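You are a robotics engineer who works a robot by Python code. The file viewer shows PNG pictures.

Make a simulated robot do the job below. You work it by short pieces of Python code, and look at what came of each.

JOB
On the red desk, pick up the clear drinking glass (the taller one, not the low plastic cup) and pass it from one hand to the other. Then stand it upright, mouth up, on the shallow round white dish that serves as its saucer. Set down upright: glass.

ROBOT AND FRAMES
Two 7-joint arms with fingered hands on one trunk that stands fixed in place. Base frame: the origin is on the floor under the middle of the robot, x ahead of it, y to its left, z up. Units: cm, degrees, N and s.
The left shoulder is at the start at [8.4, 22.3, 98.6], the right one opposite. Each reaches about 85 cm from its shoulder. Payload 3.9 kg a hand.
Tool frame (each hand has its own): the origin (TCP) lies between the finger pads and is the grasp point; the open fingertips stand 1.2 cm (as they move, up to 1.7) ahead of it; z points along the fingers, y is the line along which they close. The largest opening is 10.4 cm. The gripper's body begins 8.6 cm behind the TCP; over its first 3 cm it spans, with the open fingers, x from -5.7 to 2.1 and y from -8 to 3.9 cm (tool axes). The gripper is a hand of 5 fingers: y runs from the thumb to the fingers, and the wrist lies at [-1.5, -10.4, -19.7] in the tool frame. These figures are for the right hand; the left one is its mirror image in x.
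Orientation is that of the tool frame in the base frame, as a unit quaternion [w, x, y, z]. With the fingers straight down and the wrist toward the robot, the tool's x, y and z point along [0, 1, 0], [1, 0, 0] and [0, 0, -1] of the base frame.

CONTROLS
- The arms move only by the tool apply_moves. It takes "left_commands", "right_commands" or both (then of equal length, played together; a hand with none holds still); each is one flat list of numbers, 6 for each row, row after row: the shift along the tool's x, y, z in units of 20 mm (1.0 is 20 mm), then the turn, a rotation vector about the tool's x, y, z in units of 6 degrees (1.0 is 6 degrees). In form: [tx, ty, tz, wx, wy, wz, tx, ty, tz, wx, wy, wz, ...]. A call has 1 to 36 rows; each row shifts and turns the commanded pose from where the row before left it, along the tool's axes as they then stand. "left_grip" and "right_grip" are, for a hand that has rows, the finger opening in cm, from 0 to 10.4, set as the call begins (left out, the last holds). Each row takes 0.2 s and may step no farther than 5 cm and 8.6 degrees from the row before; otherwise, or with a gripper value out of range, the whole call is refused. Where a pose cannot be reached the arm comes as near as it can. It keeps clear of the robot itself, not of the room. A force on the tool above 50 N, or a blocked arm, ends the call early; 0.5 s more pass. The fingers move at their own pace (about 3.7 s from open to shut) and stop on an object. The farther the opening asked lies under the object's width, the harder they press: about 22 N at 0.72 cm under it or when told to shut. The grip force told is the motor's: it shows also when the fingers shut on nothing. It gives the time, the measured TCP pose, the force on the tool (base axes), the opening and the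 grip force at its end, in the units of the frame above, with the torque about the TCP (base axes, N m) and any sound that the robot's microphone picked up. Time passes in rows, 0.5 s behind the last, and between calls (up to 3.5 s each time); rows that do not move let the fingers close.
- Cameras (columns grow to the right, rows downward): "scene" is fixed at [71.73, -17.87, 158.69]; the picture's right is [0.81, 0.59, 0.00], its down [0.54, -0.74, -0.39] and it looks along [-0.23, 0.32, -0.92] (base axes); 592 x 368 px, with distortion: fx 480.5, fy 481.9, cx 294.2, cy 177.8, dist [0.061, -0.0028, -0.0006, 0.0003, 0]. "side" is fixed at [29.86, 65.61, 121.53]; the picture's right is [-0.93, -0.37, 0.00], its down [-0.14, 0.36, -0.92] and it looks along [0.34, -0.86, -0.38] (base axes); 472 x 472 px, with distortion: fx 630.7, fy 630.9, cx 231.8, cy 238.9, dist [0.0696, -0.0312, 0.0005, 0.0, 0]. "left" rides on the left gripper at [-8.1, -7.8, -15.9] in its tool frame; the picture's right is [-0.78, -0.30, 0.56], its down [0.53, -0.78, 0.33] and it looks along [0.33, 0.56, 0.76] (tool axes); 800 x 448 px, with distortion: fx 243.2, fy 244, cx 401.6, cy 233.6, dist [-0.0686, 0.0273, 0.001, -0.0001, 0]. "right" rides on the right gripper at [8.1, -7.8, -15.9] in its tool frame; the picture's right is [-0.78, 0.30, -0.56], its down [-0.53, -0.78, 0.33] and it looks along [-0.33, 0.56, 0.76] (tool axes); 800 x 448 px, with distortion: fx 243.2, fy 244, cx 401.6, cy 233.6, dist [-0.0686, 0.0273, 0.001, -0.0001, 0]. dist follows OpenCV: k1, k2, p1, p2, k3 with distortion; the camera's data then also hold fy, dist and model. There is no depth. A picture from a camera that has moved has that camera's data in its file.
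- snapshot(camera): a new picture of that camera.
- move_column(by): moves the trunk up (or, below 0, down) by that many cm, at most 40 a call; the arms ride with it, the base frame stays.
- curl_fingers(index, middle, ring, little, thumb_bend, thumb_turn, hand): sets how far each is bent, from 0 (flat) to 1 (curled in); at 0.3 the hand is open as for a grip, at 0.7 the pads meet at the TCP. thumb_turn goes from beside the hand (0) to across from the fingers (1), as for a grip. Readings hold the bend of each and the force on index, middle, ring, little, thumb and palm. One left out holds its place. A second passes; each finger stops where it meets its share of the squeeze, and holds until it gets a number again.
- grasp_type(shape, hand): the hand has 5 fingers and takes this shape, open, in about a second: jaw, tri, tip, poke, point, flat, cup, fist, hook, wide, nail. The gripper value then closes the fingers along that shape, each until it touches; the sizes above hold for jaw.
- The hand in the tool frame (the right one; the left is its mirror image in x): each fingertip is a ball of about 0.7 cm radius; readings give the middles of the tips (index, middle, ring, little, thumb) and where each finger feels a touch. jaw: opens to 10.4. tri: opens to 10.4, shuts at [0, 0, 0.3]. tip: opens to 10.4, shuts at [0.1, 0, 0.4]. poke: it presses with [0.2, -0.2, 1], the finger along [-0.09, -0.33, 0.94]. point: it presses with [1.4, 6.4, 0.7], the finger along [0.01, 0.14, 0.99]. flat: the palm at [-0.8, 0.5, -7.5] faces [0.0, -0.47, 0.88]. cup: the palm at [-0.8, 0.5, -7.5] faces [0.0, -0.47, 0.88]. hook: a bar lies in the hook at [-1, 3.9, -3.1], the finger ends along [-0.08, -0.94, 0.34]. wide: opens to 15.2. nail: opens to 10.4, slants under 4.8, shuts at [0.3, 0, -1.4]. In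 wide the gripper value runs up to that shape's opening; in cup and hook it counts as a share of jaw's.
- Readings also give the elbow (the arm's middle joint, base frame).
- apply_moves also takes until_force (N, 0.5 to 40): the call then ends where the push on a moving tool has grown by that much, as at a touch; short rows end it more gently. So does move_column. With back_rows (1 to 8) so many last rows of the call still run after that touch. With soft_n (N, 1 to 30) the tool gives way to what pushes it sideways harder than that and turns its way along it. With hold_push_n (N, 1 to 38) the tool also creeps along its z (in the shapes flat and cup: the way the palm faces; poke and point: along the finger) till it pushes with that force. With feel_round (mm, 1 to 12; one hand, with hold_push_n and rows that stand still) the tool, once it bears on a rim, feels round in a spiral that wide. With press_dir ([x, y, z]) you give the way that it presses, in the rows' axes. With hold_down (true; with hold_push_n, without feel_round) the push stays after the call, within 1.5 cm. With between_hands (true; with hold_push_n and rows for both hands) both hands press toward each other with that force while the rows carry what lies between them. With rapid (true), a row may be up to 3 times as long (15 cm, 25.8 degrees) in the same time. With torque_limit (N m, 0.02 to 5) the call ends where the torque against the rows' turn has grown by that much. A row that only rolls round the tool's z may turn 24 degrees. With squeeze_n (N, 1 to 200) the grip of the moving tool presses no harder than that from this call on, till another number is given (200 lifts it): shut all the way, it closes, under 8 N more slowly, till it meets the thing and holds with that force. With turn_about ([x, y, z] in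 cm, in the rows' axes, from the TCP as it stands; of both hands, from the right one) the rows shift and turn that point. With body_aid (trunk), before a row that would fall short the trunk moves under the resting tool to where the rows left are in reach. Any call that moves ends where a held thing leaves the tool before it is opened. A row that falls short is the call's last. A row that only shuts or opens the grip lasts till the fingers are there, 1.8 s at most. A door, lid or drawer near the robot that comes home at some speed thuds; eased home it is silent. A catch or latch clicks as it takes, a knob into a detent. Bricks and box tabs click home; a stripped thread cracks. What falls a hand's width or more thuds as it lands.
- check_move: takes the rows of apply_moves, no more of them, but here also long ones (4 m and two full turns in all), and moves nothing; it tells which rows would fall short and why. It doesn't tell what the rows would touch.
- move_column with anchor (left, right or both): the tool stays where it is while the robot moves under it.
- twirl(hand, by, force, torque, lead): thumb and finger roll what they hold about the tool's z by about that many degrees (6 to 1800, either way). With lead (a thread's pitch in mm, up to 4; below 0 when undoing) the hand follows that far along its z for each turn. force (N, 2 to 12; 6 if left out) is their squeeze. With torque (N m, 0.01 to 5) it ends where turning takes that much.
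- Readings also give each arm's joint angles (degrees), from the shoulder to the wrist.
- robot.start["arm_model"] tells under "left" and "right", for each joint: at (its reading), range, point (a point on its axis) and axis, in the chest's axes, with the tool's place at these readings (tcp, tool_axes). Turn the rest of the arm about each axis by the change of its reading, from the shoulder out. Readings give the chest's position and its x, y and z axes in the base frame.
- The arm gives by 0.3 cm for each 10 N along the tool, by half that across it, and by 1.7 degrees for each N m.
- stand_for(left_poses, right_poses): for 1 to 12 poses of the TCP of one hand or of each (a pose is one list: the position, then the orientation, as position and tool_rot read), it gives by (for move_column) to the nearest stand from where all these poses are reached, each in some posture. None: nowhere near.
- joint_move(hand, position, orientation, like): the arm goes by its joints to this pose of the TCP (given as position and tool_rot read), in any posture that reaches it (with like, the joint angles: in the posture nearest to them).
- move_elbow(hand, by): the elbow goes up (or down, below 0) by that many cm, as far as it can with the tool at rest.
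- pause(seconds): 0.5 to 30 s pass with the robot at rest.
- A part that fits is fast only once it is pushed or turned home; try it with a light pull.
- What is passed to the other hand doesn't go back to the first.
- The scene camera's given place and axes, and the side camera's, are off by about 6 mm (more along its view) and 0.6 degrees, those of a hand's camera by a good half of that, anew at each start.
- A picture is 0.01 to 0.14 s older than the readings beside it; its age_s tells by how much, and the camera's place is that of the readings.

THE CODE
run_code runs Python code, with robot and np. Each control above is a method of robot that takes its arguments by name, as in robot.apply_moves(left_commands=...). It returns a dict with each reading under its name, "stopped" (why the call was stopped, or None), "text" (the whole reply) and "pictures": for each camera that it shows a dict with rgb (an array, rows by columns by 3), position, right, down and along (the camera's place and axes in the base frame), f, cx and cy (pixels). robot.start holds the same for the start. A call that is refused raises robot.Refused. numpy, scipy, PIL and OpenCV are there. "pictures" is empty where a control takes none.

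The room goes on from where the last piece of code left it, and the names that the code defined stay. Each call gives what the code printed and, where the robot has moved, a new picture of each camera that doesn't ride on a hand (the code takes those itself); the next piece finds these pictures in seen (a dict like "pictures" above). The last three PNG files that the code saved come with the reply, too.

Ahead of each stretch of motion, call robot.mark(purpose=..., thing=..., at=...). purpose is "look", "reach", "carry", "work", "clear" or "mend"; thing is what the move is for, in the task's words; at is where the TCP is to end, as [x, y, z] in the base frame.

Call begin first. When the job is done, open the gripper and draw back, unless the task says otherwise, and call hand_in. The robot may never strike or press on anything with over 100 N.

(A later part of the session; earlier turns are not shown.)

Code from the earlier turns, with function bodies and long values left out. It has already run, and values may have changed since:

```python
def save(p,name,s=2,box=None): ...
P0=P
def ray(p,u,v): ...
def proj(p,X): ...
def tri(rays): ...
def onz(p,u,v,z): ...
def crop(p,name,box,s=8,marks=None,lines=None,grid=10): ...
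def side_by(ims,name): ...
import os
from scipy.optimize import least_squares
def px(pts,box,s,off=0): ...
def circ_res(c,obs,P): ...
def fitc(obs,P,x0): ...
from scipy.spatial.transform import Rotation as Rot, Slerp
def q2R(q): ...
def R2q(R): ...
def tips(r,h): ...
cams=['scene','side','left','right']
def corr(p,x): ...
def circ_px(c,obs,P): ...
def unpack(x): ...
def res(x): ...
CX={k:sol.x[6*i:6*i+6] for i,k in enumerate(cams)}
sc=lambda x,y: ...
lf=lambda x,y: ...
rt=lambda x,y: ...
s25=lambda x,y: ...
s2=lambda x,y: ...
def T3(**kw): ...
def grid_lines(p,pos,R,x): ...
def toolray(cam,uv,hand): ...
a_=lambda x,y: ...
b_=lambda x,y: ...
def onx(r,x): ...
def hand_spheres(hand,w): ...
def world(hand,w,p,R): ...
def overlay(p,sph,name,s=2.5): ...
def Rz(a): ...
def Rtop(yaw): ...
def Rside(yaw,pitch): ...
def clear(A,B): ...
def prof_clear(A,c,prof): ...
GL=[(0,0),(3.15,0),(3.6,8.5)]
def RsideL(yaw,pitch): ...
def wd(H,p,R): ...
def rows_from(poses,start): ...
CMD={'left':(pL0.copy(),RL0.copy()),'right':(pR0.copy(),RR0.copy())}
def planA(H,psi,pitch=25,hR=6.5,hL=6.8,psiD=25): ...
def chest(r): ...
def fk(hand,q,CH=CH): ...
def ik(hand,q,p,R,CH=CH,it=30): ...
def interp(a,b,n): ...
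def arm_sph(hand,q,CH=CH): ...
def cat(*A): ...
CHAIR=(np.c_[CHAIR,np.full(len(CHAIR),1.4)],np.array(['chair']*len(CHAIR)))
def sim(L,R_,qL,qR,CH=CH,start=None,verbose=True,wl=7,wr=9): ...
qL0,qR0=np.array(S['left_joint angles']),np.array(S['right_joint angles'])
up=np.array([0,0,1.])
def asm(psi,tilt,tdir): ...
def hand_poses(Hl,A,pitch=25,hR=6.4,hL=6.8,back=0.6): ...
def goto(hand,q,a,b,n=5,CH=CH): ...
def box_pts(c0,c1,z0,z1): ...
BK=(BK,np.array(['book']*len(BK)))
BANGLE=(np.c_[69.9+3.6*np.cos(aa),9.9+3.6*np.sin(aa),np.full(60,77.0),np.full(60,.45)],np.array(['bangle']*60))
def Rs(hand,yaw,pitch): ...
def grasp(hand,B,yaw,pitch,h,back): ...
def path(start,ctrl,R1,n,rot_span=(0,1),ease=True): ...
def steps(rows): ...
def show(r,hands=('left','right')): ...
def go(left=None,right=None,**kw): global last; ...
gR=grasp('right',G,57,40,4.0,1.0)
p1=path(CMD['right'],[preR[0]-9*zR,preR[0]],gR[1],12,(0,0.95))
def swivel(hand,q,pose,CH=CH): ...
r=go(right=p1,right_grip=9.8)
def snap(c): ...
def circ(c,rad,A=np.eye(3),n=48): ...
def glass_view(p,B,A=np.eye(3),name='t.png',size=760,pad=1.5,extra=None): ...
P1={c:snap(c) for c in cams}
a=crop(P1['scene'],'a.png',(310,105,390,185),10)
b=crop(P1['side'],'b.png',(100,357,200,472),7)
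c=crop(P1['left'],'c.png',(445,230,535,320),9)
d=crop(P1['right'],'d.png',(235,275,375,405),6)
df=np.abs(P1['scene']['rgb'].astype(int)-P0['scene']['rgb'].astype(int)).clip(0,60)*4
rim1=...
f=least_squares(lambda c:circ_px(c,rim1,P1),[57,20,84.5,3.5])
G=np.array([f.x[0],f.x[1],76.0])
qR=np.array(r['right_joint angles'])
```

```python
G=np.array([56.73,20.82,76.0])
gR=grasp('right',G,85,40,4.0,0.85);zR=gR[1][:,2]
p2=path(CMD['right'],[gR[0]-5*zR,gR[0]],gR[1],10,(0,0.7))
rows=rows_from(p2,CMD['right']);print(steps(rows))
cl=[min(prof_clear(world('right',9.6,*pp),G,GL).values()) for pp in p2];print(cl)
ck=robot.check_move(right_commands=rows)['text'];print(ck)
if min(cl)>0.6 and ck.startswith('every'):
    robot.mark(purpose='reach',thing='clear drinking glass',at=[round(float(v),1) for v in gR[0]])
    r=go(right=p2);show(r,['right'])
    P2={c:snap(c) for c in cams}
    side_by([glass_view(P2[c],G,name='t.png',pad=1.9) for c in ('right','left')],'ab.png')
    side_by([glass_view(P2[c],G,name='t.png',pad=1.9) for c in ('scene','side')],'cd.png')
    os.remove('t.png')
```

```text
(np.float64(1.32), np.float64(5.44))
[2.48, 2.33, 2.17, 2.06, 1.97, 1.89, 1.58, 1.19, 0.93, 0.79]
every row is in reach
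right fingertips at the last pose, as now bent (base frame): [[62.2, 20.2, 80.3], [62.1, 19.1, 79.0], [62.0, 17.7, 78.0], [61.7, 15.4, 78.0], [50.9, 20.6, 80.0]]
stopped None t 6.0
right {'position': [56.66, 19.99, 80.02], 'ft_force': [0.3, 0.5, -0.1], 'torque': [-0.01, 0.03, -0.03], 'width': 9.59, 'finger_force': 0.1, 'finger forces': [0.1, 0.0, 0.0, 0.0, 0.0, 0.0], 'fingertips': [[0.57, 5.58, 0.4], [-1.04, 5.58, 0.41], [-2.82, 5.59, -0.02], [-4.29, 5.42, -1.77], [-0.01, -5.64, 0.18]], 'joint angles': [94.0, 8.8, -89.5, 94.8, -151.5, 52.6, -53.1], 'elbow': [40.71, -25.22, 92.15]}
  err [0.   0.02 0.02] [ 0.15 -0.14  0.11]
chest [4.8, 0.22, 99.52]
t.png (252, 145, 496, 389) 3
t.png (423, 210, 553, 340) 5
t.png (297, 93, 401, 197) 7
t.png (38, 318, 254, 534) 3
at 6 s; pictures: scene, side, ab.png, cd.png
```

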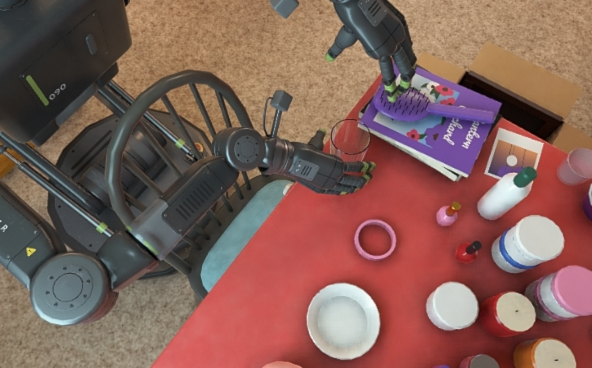

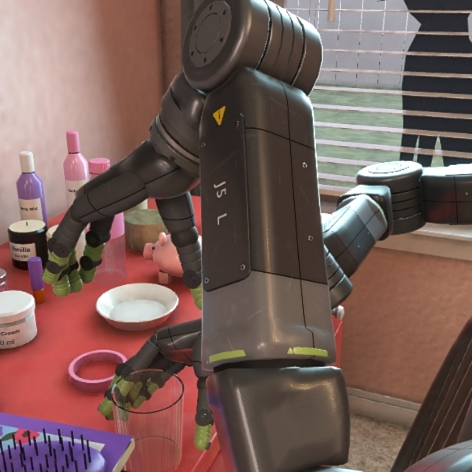

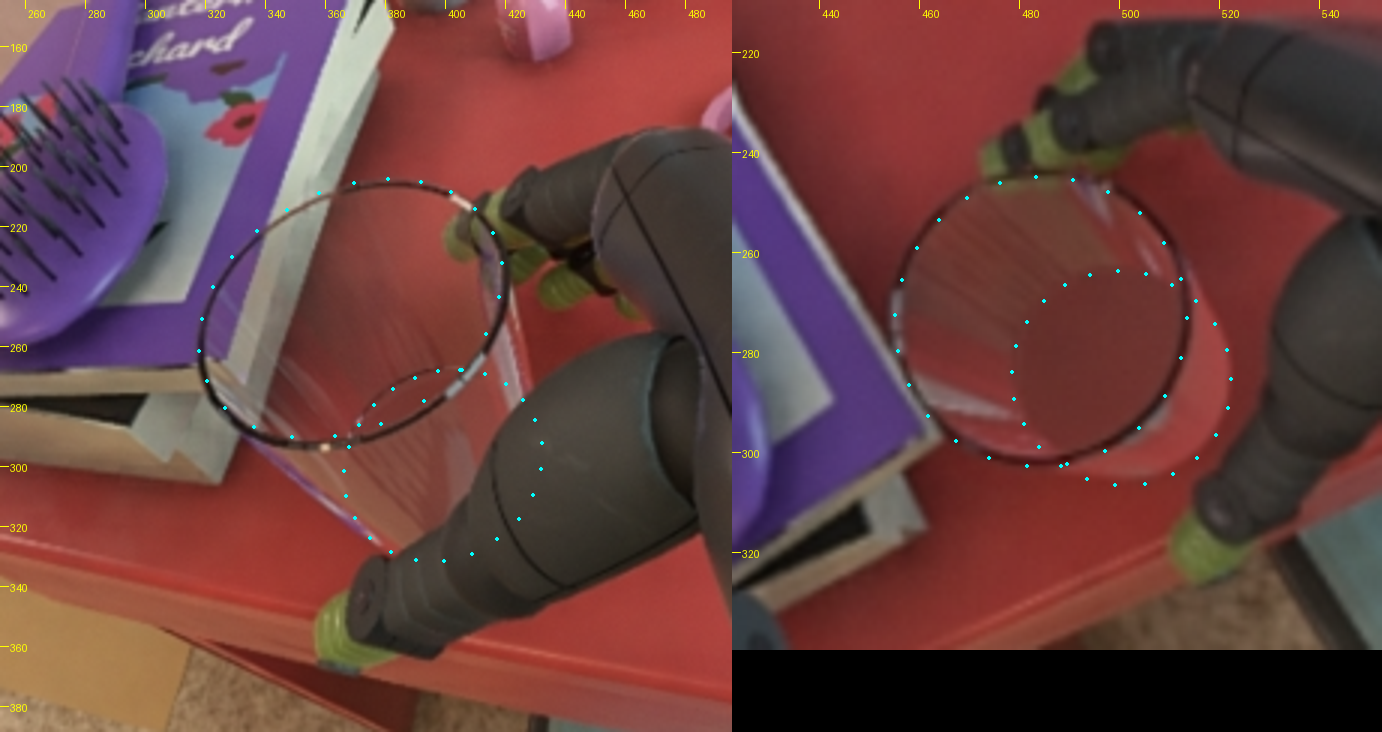

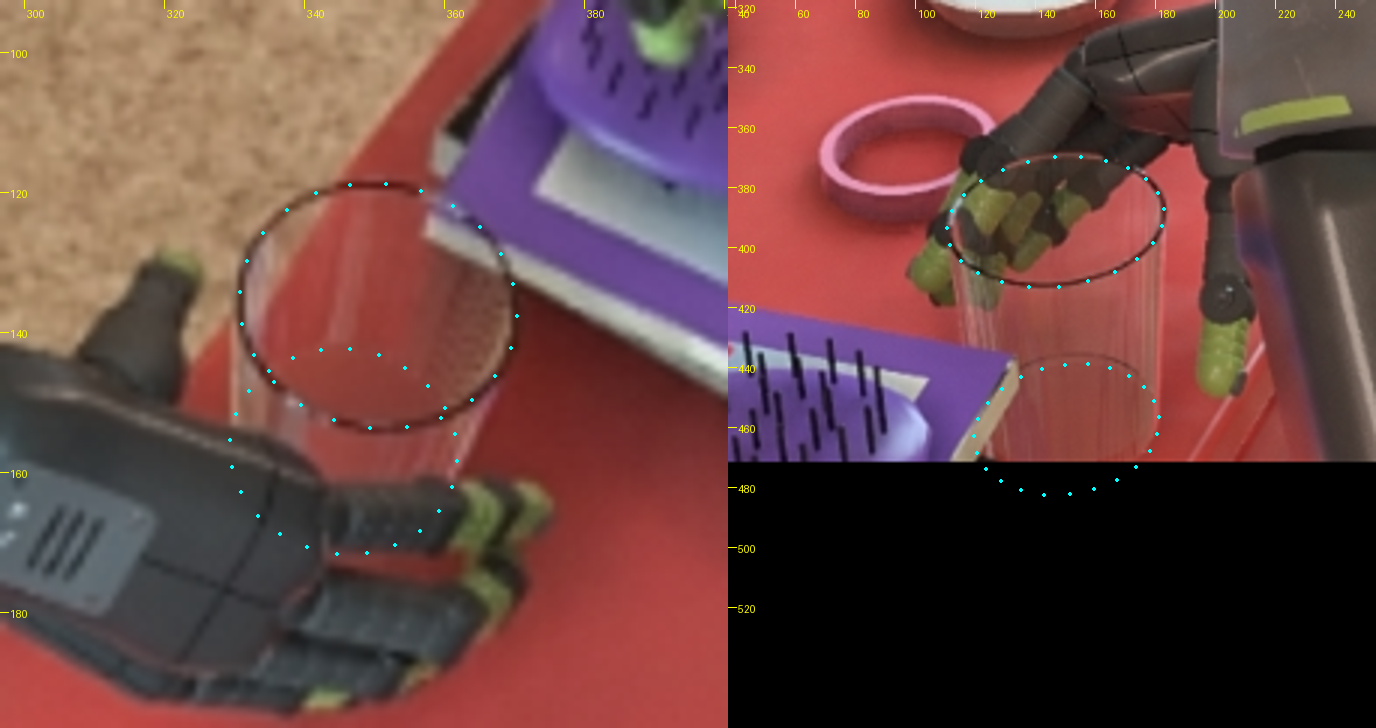

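```python
r=go(right=[CMD['right']]*3,right_grip=5.6,squeeze_n=14);show(r,['right']);print([l for l in r['text'].split('\n') if 'touch' in l or 'bend' in l or 'sound' in l])
def views(B,A=np.eye(3),pad=1.9,extra=None):
    Pn={c:snap(c) for c in cams}
    side_by([glass_view(Pn[c],B,A,name='t.png',pad=pad,extra=extra) for c in ('right','left')],'ab.png')
    side_by([glass_view(Pn[c],B,A,name='t.png',pad=pad,extra=extra) for c in ('scene','side')],'cd.png')
    os.remove('t.png');return Pn
P3=views(G);print(tips(r,'right')-G)
```

```text
stopped None t 7.9
right {'position': [56.58, 20.03, 80.15], 'ft_force': [0.0, 0.3, -0.1], 'torque': [0.0, 0.02, 0.03], 'width': 5.85, 'finger_force': 8.5, 'finger forces': [6.2, 2.3, 0.1, 0.0, 8.4, 0.0], 'fingertips': [[0.62, 3.98, 0.4], [-1.14, 3.71, 0.29], [-2.72, 3.36, -0.03], [-4.32, 3.4, -1.3], [0.06, -3.67, 0.33]], 'joint angles': [94.1, 8.8, -89.5, 94.9, -151.3, 52.7, -53.2], 'elbow': [40.71, -25.22, 92.15]}
  err [-0.08  0.06  0.15] [ 0.18 -0.18  0.18]
chest [4.8, 0.22, 99.52]
['left_bend: [0.3, 0.3, 0.3, 0.3, 0.3, 0.97]', 'right_bend: [0.45, 0.47, 0.51, 0.51, 0.49, 1.0]', 'right_touch: [[0.6, 3.57, 0.36], [-1.04, 3.2, 0.56], -, -, [0.09, -3.01, 0.36]]']
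t.png (257, 149, 499, 391) 3
t.png (423, 210, 553, 340) 5
t.png (297, 93, 401, 197) 7
t.png (38, 318, 254, 534) 3
[[ 3.87 -0.42  4.38]
 [ 3.51 -1.61  3.1 ]
 [ 3.06 -2.83  2.09]
 [ 2.93 -4.83  1.67]
 [-3.78 -0.19  3.97]]
at 8 s; pictures: scene, side, ab.png, cd.png
```

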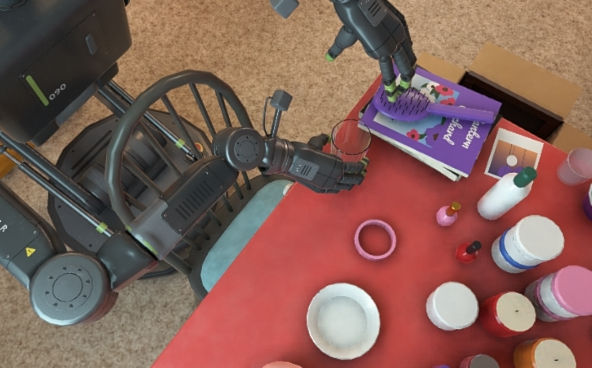

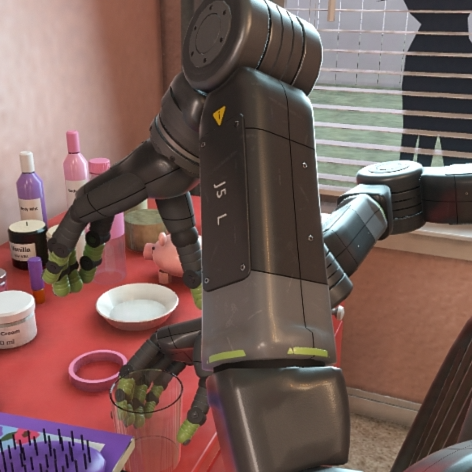

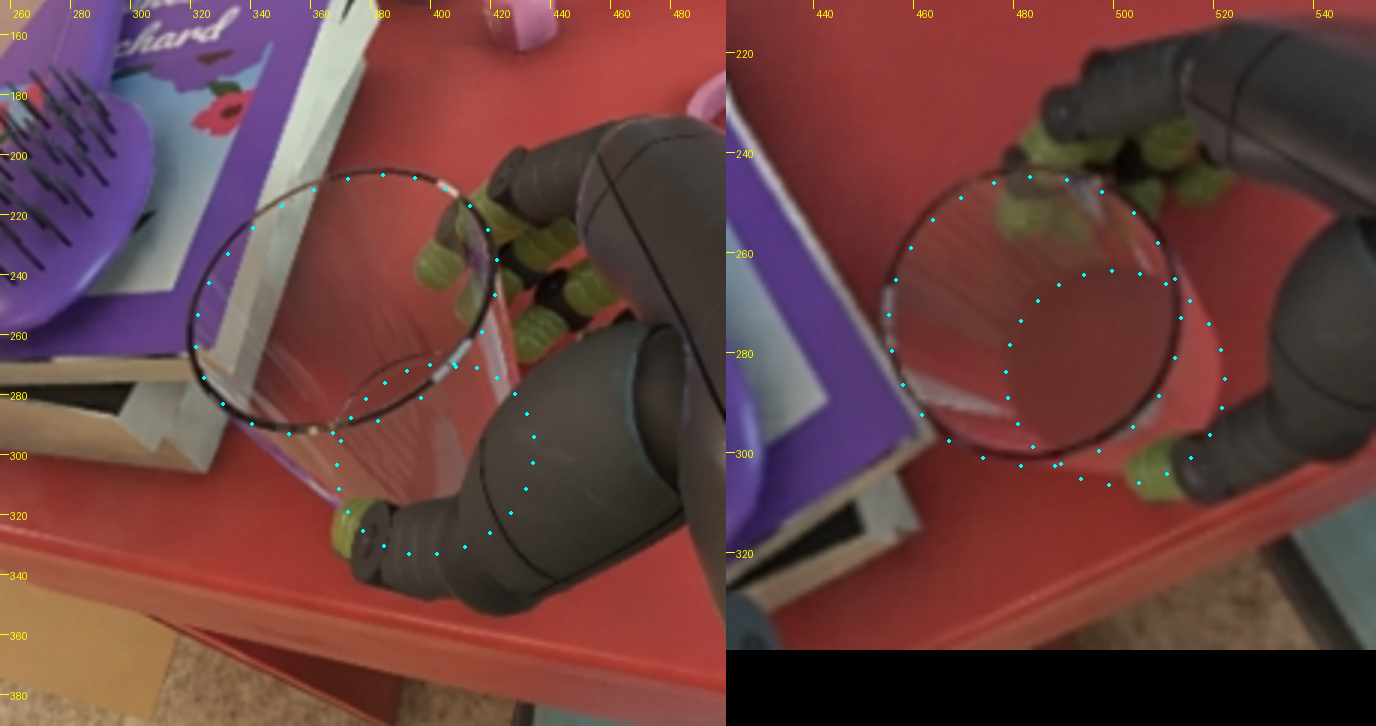

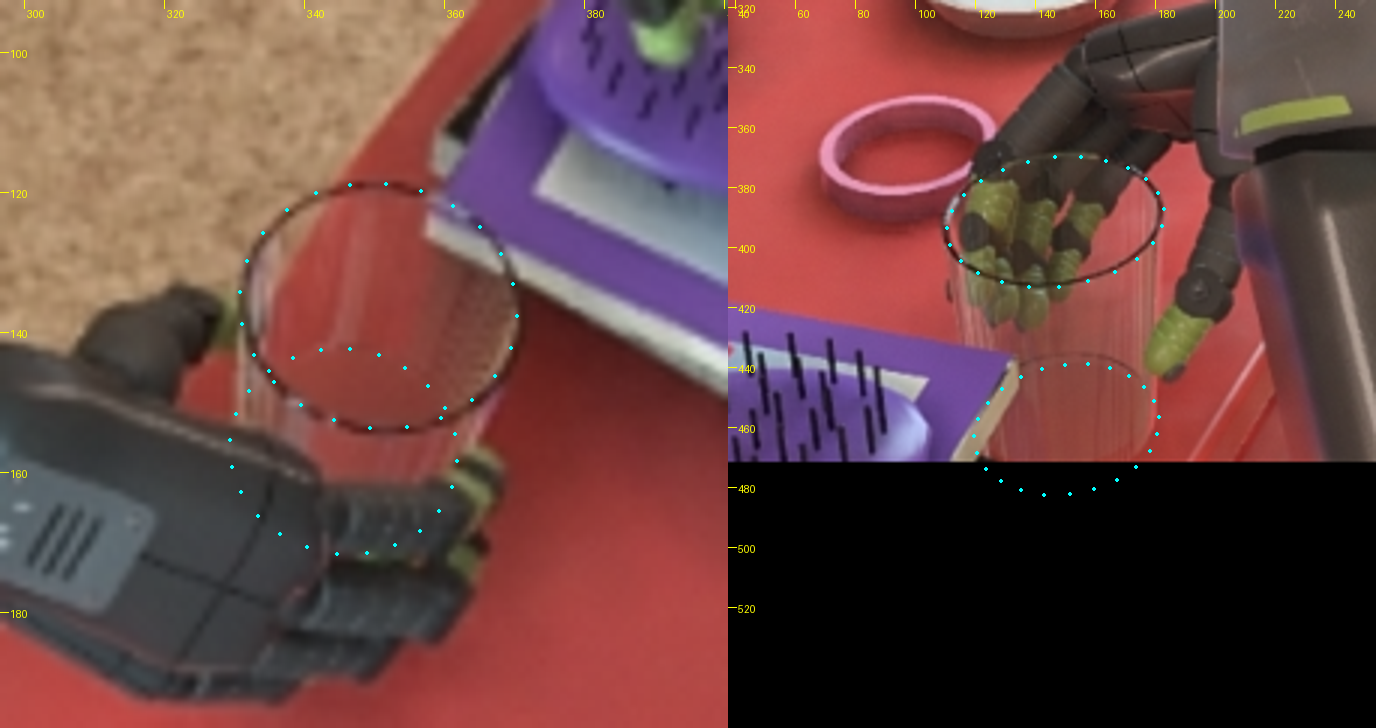

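```python
_hs=hand_spheres
def hand_spheres(hand,w):
    dy=(10.4-w)/2
    o,lab=_hs(hand,10.4);o=o.copy()
    for k in ('idx','mid','rng','lit','thb'):
        fr=[0,.15,.55,1] if k=='thb' else [0,.25,.65,1]
        f=np.concatenate([np.linspace(fr[i],fr[i+1],6) for i in range(3)])
        o[lab==k,1]+=(1 if k=='thb' else -1)*dy*f
    return o,lab
HB=np.array([61.5,6,83.0])
hR=grasp('right',HB,85,40,4.0,0.85);hL=grasp('left',HB,-89,47,7.2,0.65);zL=hL[1][:,2];preL=(hL[0]-7*zL,hL[1])
p3=path(CMD['right'],[gR[0]+[0,-0.7,4],gR[0]+[1,-4,7],hR[0]],hR[1],13)
l3=path(CMD['left'],[preL[0]-4*zL,preL[0]],hL[1],13)
cl=[(min(prof_clear(world('left',9.8,*l),rr[0]+(HB-hR[0]),GL).values()),clear(world('left',9.8,*l),world('right',6.3,*rr))[0]) for l,rr in zip(l3,p3)];print(cl)
ck=robot.check_move(right_commands=rows_from(p3,CMD['right']),left_commands=rows_from(l3,CMD['left']))['text'];print(ck[:200])
if np.min(cl)>1.5 and ck.startswith('every'):
    robot.mark(purpose='carry',thing='clear drinking glass',at=[round(float(v),1) for v in hR[0]])
    r=go(right=p3,left=l3,left_grip=9.8);show(r)
    P4=views(HB)
```

```text
[(11.6, 7.53), (10.64, 7.29), (9.47, 7.28), (8.32, 7.62), (7.37, 8.25), (6.68, 8.64), (6.18, 8.43), (5.71, 8.32), (5.33, 8.27), (5.02, 8.2), (4.78, 8.11), (4.66, 8.03), (4.52, 8.0)]
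every row is in reach
left fingertips at the last pose, as now bent (base frame): [[67.1, 10.9, 95.6], [67.2, 12.1, 94.4], [67.3, 13.6, 93.5], [66.9, 16.0, 93.9], [55.4, 11.2, 95.3]]
right fingertips 
stopped None t 11.7
left {'position': [61.29, 11.44, 95.32], 'ft_force': [-0.4, -1.0, -1.0], 'torque': [-0.03, -0.01, 0.01], 'width': 9.78, 'finger_force': 0.1, 'finger forces': [0.0, 0.0, 0.1, 0.0, 0.0, 0.0], 'fingertips': [[-0.57, 5.46, 0.35], [1.18, 5.63, 0.37], [2.71, 5.71, 0.05], [4.3, 5.47, -1.81], [-0.01, -5.63, 0.28]], 'joint angles': [80.0, 36.5, -32.3, 101.0, 67.7, -79.2, 61.6], 'elbow': [33.78, 40.86, 88.65]}
  err [-0.12  0.02  0.  ] [0.13 0.01 0.13]
right {'position': [61.42, 5.23, 87.11], 'ft_force': [-0.2, -0.5, -1.7], 'torque': [-0.04, -0.01, -0.02], 'width': 5.85, 'finger_force': 8.6, 'finger forces': [6.1, 2.1, 0.0, 0.0, 8.4, 0.0], 'fingertips': [[0.59, 3.92, 0.36], [-1.14, 3.71, 0.29], [-2.72, 3.36, -0.03], [-4.32, 3.4, -1.3], [-0.03, -3.57, 0.27]], 'joint angles': [103.3, 31.8, -87.3, 102.2, -129.6, 43.2, -70.4], 'elbow': [37.29, -37.75, 97.94]}
  err [-0.01  0.08  0.11] [ 0.15 -0.21  0.26]
chest [4.75, 0.05, 99.5]
t.png (258, 148, 500, 390) 3
t.png (366, 212, 534, 380) 4
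t.png (272, 151, 384, 263) 6
t.png (83, 206, 255, 378) 4
at 12 s; pictures: scene, side, ab.png, cd.png
```

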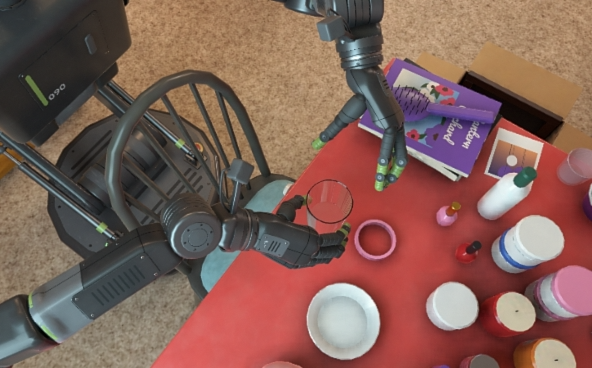

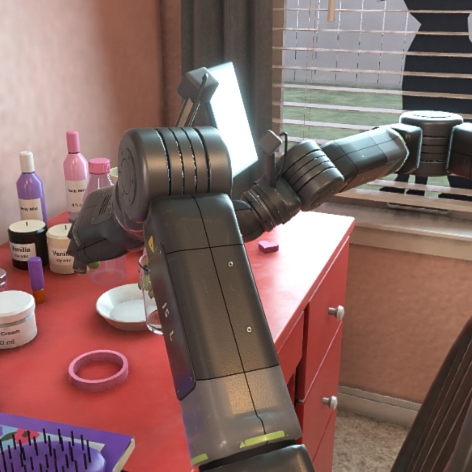

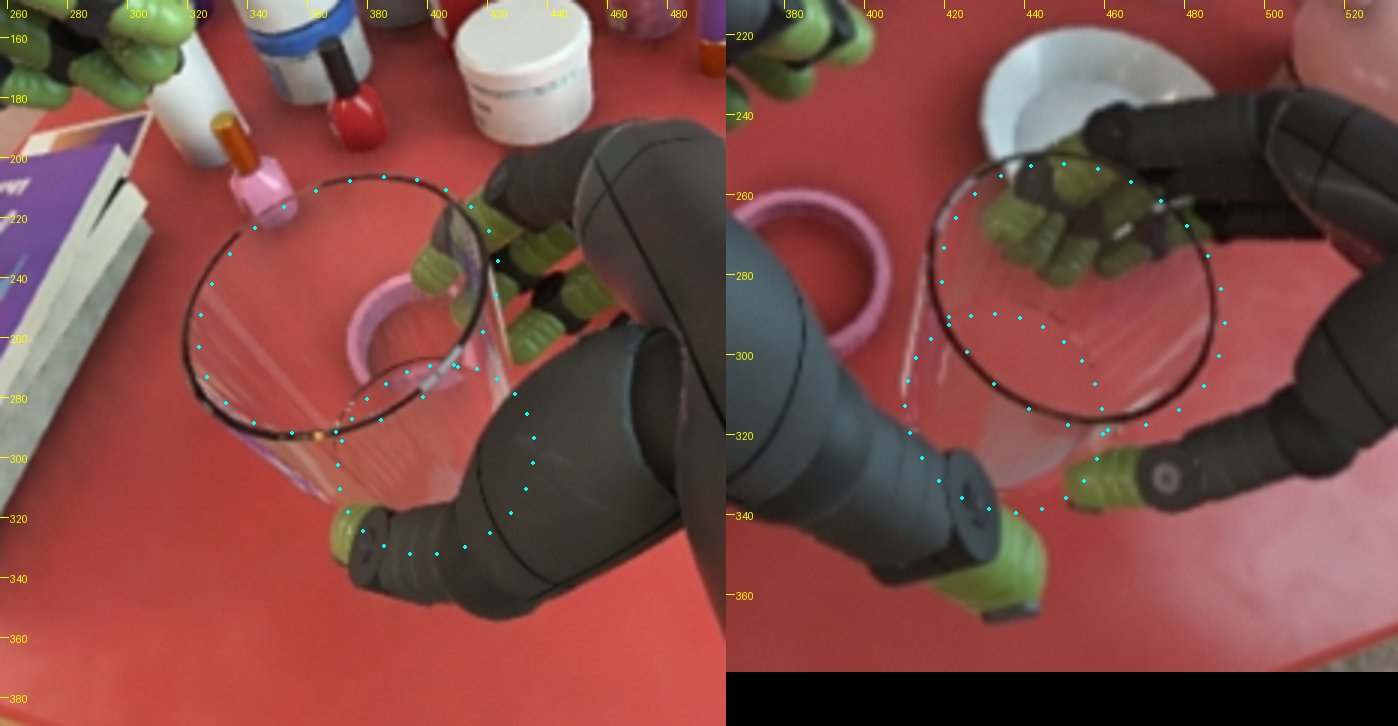

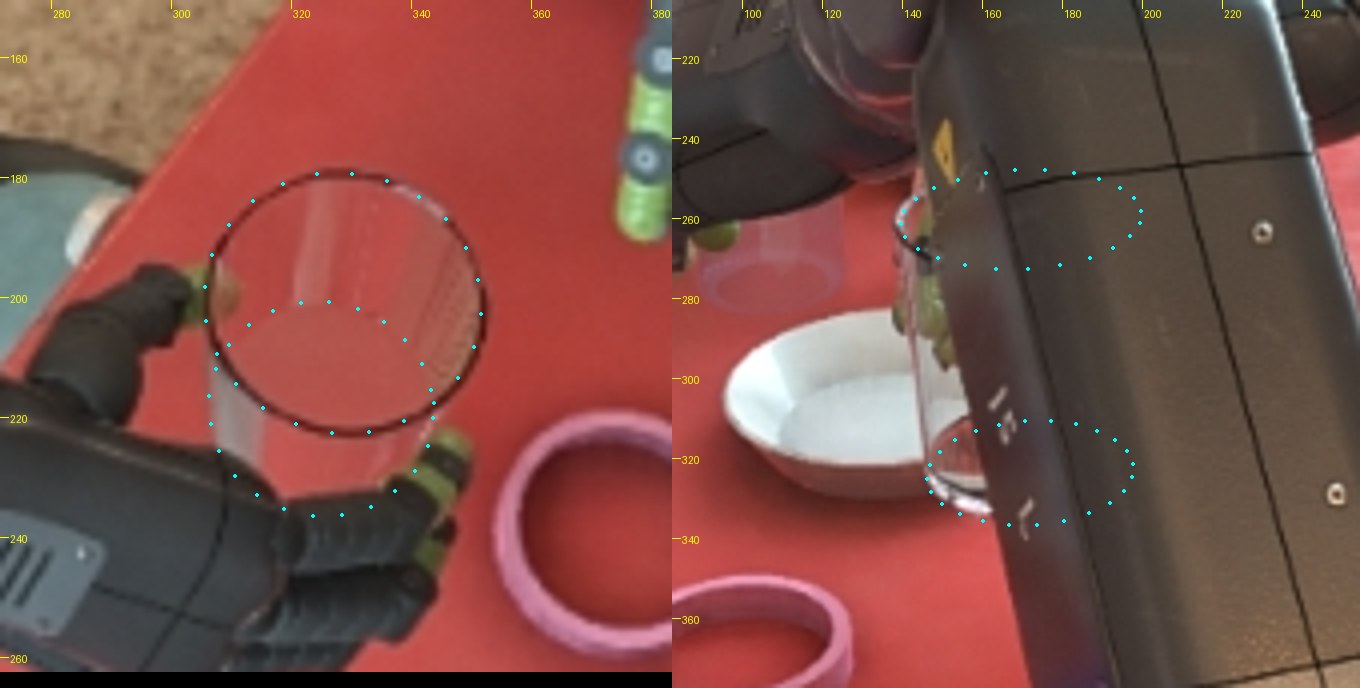

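```python
from scipy.ndimage import map_coordinates, gaussian_filter
def ridge(p,C,span=6,thr=12):
    U=proj(p,C);img=gaussian_filter(p['rgb'].astype(float).max(2),0.5);out=[]
    tt=np.arange(-span,span+.01,.1)
    for i in range(1,len(U)-1):
        t=U[i+1]-U[i-1];n=np.array([t[1],-t[0]])/np.linalg.norm(t)
        f=lambda o:map_coordinates(img,[(U[i,1]+(tt+o)*n[1]),(U[i,0]+(tt+o)*n[0])],order=3,prefilter=False)
        sc_=np.minimum(f(2),f(-2))-f(0);j=sc_.argmax()
        if sc_[j]>thr and 0<j<len(tt)-1:out.append(U[i]+tt[j]*n)
    return out
def cdist(p,C,pp):
    U=proj(p,C);A=U[:-1];B=U[1:];Dd=B-A;pp=np.array(pp)
    i=np.linalg.norm((A+B)[None]/2-pp[:,None],axis=2).argmin(1);e=pp-A[i]
    return (Dd[i,0]*e[:,1]-Dd[i,1]*e[:,0])/np.linalg.norm(Dd[i],axis=1)
def tiltM(a):return Rot.from_rotvec(np.radians([a[0],a[1],0])).as_matrix()
def fitrim(Pn,c0,ks,tilt=True,a0=(0,0)):
    x=np.r_[c0,a0]
    for span in (6,2):
        obs={k:ridge(Pn[k],circ(x[:3],3.5,tiltM(x[3:]),120),span) for k in ks}
        f=least_squares(lambda x:np.concatenate([cdist(Pn[k],circ(x[:3],3.5,tiltM(x[3:]),180),obs[k]) for k in ks]+[(x[3:]-a0)*(0.001 if tilt else 100)]),x,loss='cauchy',f_scale=0.4);x=f.x
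    return x,{k:len(v) for k,v in obs.items()},round(float(np.median(abs(f.fun))),2)
for nm,Pn,B in (('before',P2,G),('gripped',P3,G),('lifted',P4,HB)):
    print(nm)
    for ks in (['right'],['left'],['scene'],['right','left','scene']):
        x,n,e=fitrim(Pn,B+8.5*up,ks);print('  ',ks,x[:3]-B,x[3:],n,e)
```

```text
before
   ['right'] [-0.15 -0.12  8.49] [-0.24  0.21] {'right': 108} 0.17
   ['left'] [-0.06 -0.16  9.14] [-3.68  3.32] {'left': 94} 0.27
   ['scene'] [ 0.09 -0.2   8.91] [-0.88 -1.72] {'scene': 96} 0.13
   ['right', 'left', 'scene'] [-0.05  0.04  8.33] [-0.58 -0.79] {'right': 104, 'left': 78, 'scene': 97} 0.38
gripped
   ['right'] [0.04 0.1  8.63] [-0.19 -0.17] {'right': 103} 0.16
   ['left'] [ 0.17 -0.06  8.76] [-1.75  1.46] {'left': 88} 0.25
   ['scene'] [ 0.16 -0.09  8.72] [-0.48 -1.41] {'scene': 92} 0.1
   ['right', 'left', 'scene'] [0.13 0.1  8.53] [ 0.83 -0.31] {'right': 102, 'left': 85, 'scene': 93} 0.4
lifted
   ['right'] [-0.15  0.25  8.64] [-0.84 -0.69] {'right': 98} 0.11
   ['left'] [0.27 0.22 8.58] [-0.83 -1.66] {'left': 93} 0.13
   ['scene'] [-0.02  0.23  7.87] [ 0.59 -0.73] {'scene': 107} 0.2
   ['right', 'left', 'scene'] [0.19 0.25 8.5 ] [1.29 3.14] {'right': 65, 'left': 82, 'scene': 99} 0.53
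at 12 s; pictures: none, as the robot has not moved
```

```python
HB2=HB+[0.1,0.22,0.05]
hL=grasp('left',HB2,-88,47,7.15,0.6);zL=hL[1][:,2]
l4=path(CMD['left'],[hL[0]],hL[1],7)
WR=world('right',6.2,np.array(r['right_position']),q2R(r['right_tool_rot']))
cl=[(min(prof_clear(world('left',9.8,*l),HB2,GL).values()),clear(world('left',9.8,*l),WR)[0]) for l in l4];print(cl,clear(world('left',6.6,*hL),WR))
ck=robot.check_move(left_commands=rows_from(l4,CMD['left']))['text'];print(ck[:250])
if np.min(cl)>0.6 and ck.startswith('every'):
    robot.mark(purpose='reach',thing='clear drinking glass',at=[round(float(v),1) for v in hL[0]])
    r=go(left=l4);show(r)
    P5=views(HB2);print(tips(r,'left')-HB2,tips(r,'right')-HB2)
```

```text
[(3.89, 7.37), (3.19, 6.39), (2.39, 5.14), (1.64, 3.82), (1.22, 2.6), (0.82, 1.67), (0.65, 1.18)] (0.89, 'thb', 'thb')
every row is in reach
left fingertips at the last pose, as now bent (base frame): [[67.0, 6.3, 90.4], [67.0, 7.6, 89.2], [67.1, 9.0, 88.4], [66.8, 11.4, 88.7], [55.8, 6.5, 90.1]]
stopped None t 13.6
left {'position': [61.54, 6.76, 90.25], 'ft_force': [0.2, 0.5, -0.4], 'torque': [-0.01, 0.02, 0.03], 'width': 9.78, 'finger_force': 0.0, 'finger forces': [0.0, 0.0, 0.0, 0.1, 0.0, 0.0], 'fingertips': [[-0.57, 5.46, 0.35], [1.18, 5.63, 0.37], [2.71, 5.71, 0.05], [4.3, 5.47, -1.81], [-0.01, -5.63, 0.28]], 'joint angles': [75.1, 32.2, -36.7, 103.4, 59.0, -74.9, 66.3], 'elbow': [33.91, 38.5, 85.66]}
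  err [-0.04 -0.06  0.05] [ 0.21  0.23 -0.09]
right {'position': [61.43, 5.21, 87.11], 'ft_force': [0.7, 0.5, -1.1], 'torque': [-0.01, 0.03, -0.01], 'width': 5.87, 'finger_force': 8.0, 'finger forces': [5.7, 2.1, 0.0, 0.0, 7.9, 0.0], 'fingertips': [[0.54, 3.97, 0.39], [-1.14, 3.71, 0.29], [-2.72, 3.36, -0.03], [-4.32, 3.4, -1.3], [0.01, -3.56, 0.33]], 'joint angles': [103.3, 31.8, -87.3, 102.2, -129.6, 43.2, -70.4], 'elbow': [37.31, -38.13, 97.65]}
  err [0.   0.06 0.11] [ 0.15 -0.21  0.26]
chest [4.76, 0.03, 99.5]
t.png (255, 146, 497, 388) 3
t.png (307, 179, 519, 391) 3
t.png (273, 151, 385, 263) 6
t.png (82, 206, 254, 378) 4
[[ 5.42  0.07  7.31]
 [ 5.54  1.34  6.1 ]
 [ 5.57  2.68  5.3 ]
 [ 5.25  5.11  5.59]
 [-5.68  0.15  7.02]] [[ 3.84 -0.7   4.24]
 [ 3.49 -1.82  3.01]
 [ 3.04 -3.05  2.  ]
 [ 2.92 -5.04  1.59]
 [-3.7  -0.46  3.84]]
at 14 s; pictures: scene, side, ab.png, cd.png
```

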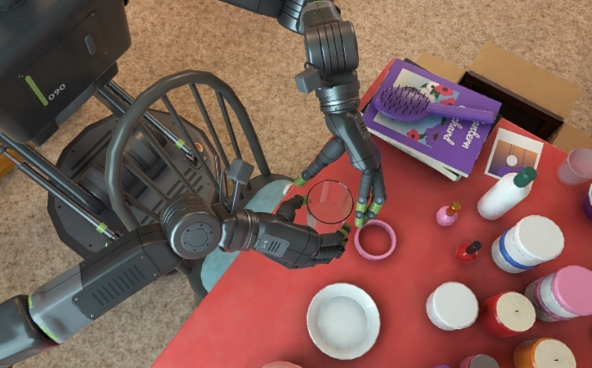

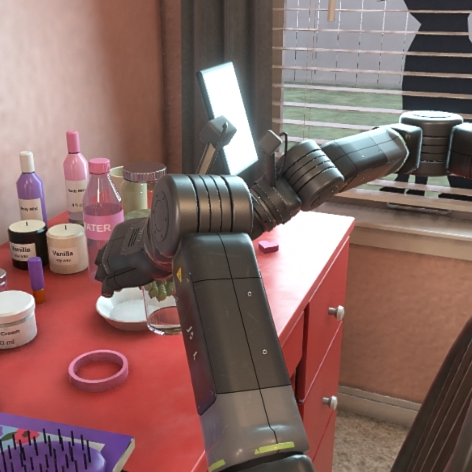

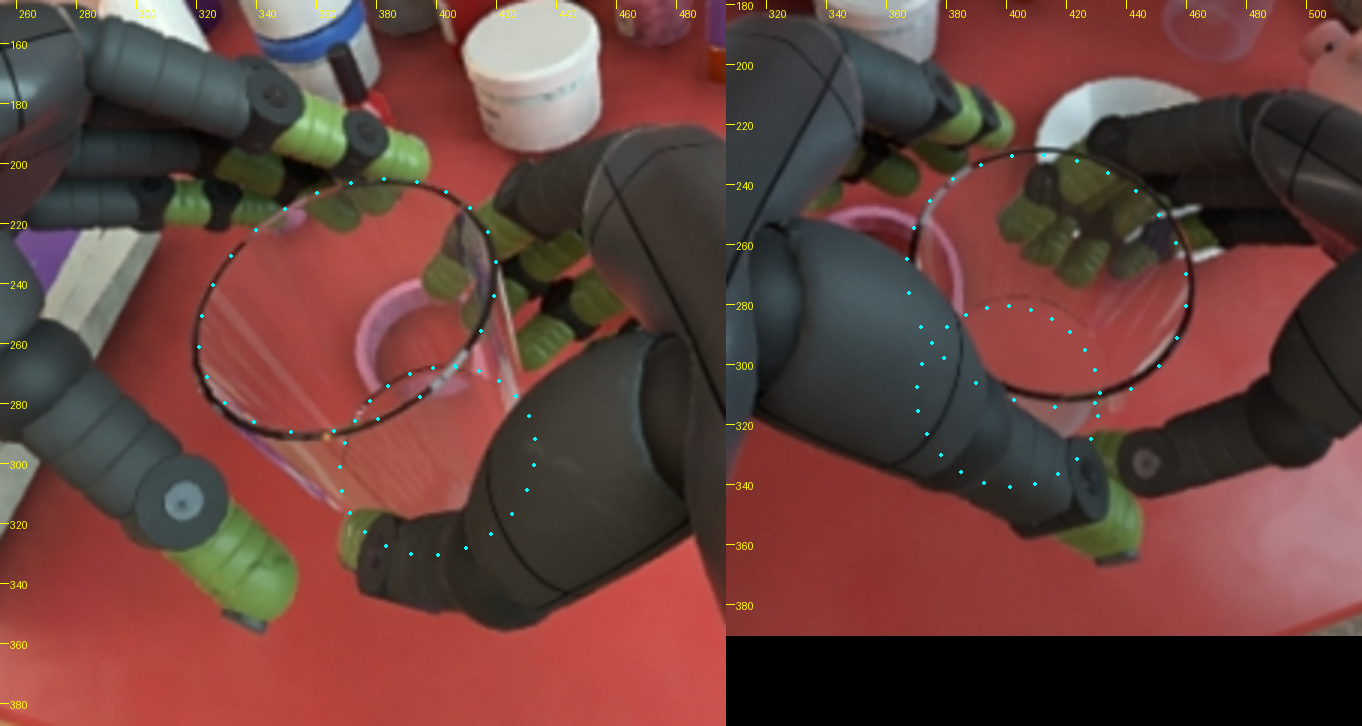

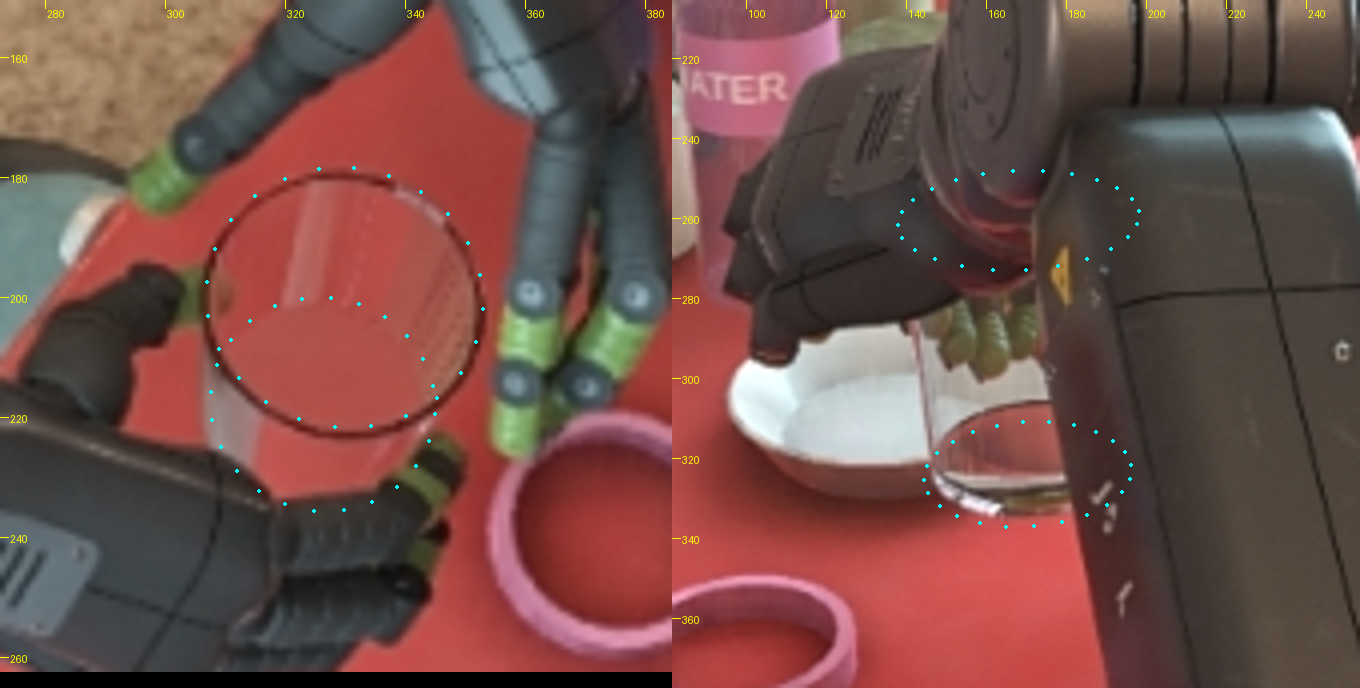

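```python
r=go(left=[CMD['left']]*3,left_grip=5.8,squeeze_n=14);show(r);print([l for l in r['text'].split('\n') if 'touch' in l or 'bend' in l or 'sound' in l])
P6=views(HB2);print(tips(r,'left')-HB2,tips(r,'right')-HB2)
for Pn in (P5,P6):
  for ks in (['right'],['left'],['scene']):
    x,n,e=fitrim(Pn,HB2+8.5*up,ks);print('  ',ks,x[:3]-HB2,x[3:],n,e)
```

```text
stopped None t 15.3
left {'position': [61.58, 6.81, 90.23], 'ft_force': [1.1, 0.4, 0.9], 'torque': [-0.01, 0.01, -0.01], 'width': 6.66, 'finger_force': 14.0, 'finger forces': [7.4, 3.2, 0.0, 0.0, 9.5, 0.0], 'fingertips': [[-0.52, 3.86, 0.5], [1.12, 3.68, 0.25], [2.7, 3.23, 0.02], [4.16, 3.41, -1.16], [0.03, -4.06, 0.41]], 'joint angles': [75.1, 32.2, -36.7, 103.3, 58.9, -74.9, 66.3], 'elbow': [33.88, 38.75, 85.97]}
  err [ 0.   -0.01  0.03] [ 0.18  0.26 -0.01]
right {'position': [61.39, 5.22, 87.08], 'ft_force': [-2.2, 0.0, -1.1], 'torque': [-0.03, -0.05, 0.03], 'width': 5.88, 'finger_force': 8.6, 'finger forces': [5.3, 1.5, 0.0, 0.0, 8.4, 0.0], 'fingertips': [[0.51, 3.92, 0.36], [-1.14, 3.71, 0.29], [-2.72, 3.36, -0.03], [-4.32, 3.4, -1.3], [-0.09, -3.66, 0.33]], 'joint angles': [103.3, 31.8, -87.3, 102.3, -129.8, 43.2, -70.3], 'elbow': [37.18, -37.64, 97.56]}
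  err [-0.04  0.07  0.08] [ 0.15 -0.21  0.26]
chest [4.76, 0.03, 99.5]
['left_bend: [0.46, 0.48, 0.51, 0.51, 0.43, 0.99]', 'left_touch: [[-0.72, 3.41, 0.36], [0.88, 3.15, 0.55], -, -, [-0.04, -3.51, 0.43]]', 'right_bend: [0.45, 0.47, 0.51, 0.51, 0.5, 1.0]', 'right_touch: [[0.56, 3.35, 0.52], [-1.04, 3.1, 0.46], -, -, [-0.04, -3.14, 0.3]]']
t.png (256, 146, 498, 388) 3
t.png (307, 178, 521, 392) 3
t.png (273, 151, 385, 263) 6
t.png (82, 206, 254, 378) 4
[[ 3.86  0.    7.15]
 [ 3.63  1.37  6.22]
 [ 3.13  2.67  5.32]
 [ 3.25  4.55  5.19]
 [-4.07  0.19  6.88]] [[ 3.75 -0.72  4.2 ]
 [ 3.45 -1.81  2.98]
 [ 3.   -3.04  1.97]
 [ 2.88 -5.03  1.56]
 [-3.84 -0.5   3.74]]
   ['right'] [-0.17  0.02  8.6 ] [-1.29  0.54] {'right': 96} 0.13
   ['left'] [ 0.12 -0.14  8.55] [-1.46  0.85] {'left': 65} 0.1
   ['scene'] [-0.02  0.01  7.83] [0.36 0.06] {'scene': 106} 0.2
   ['right'] [-0.35 -0.05  8.55] [-0.55 -0.37] {'right': 92} 0.13
   ['left'] [-0.05 -0.21  8.55] [-0.09 -0.03] {'left': 68} 0.1
   ['scene'] [-0.08 -0.35  8.63] [-1.52 -0.2 ] {'scene': 97} 0.16
at 15 s; pictures: scene, side, ab.png, cd.png
```

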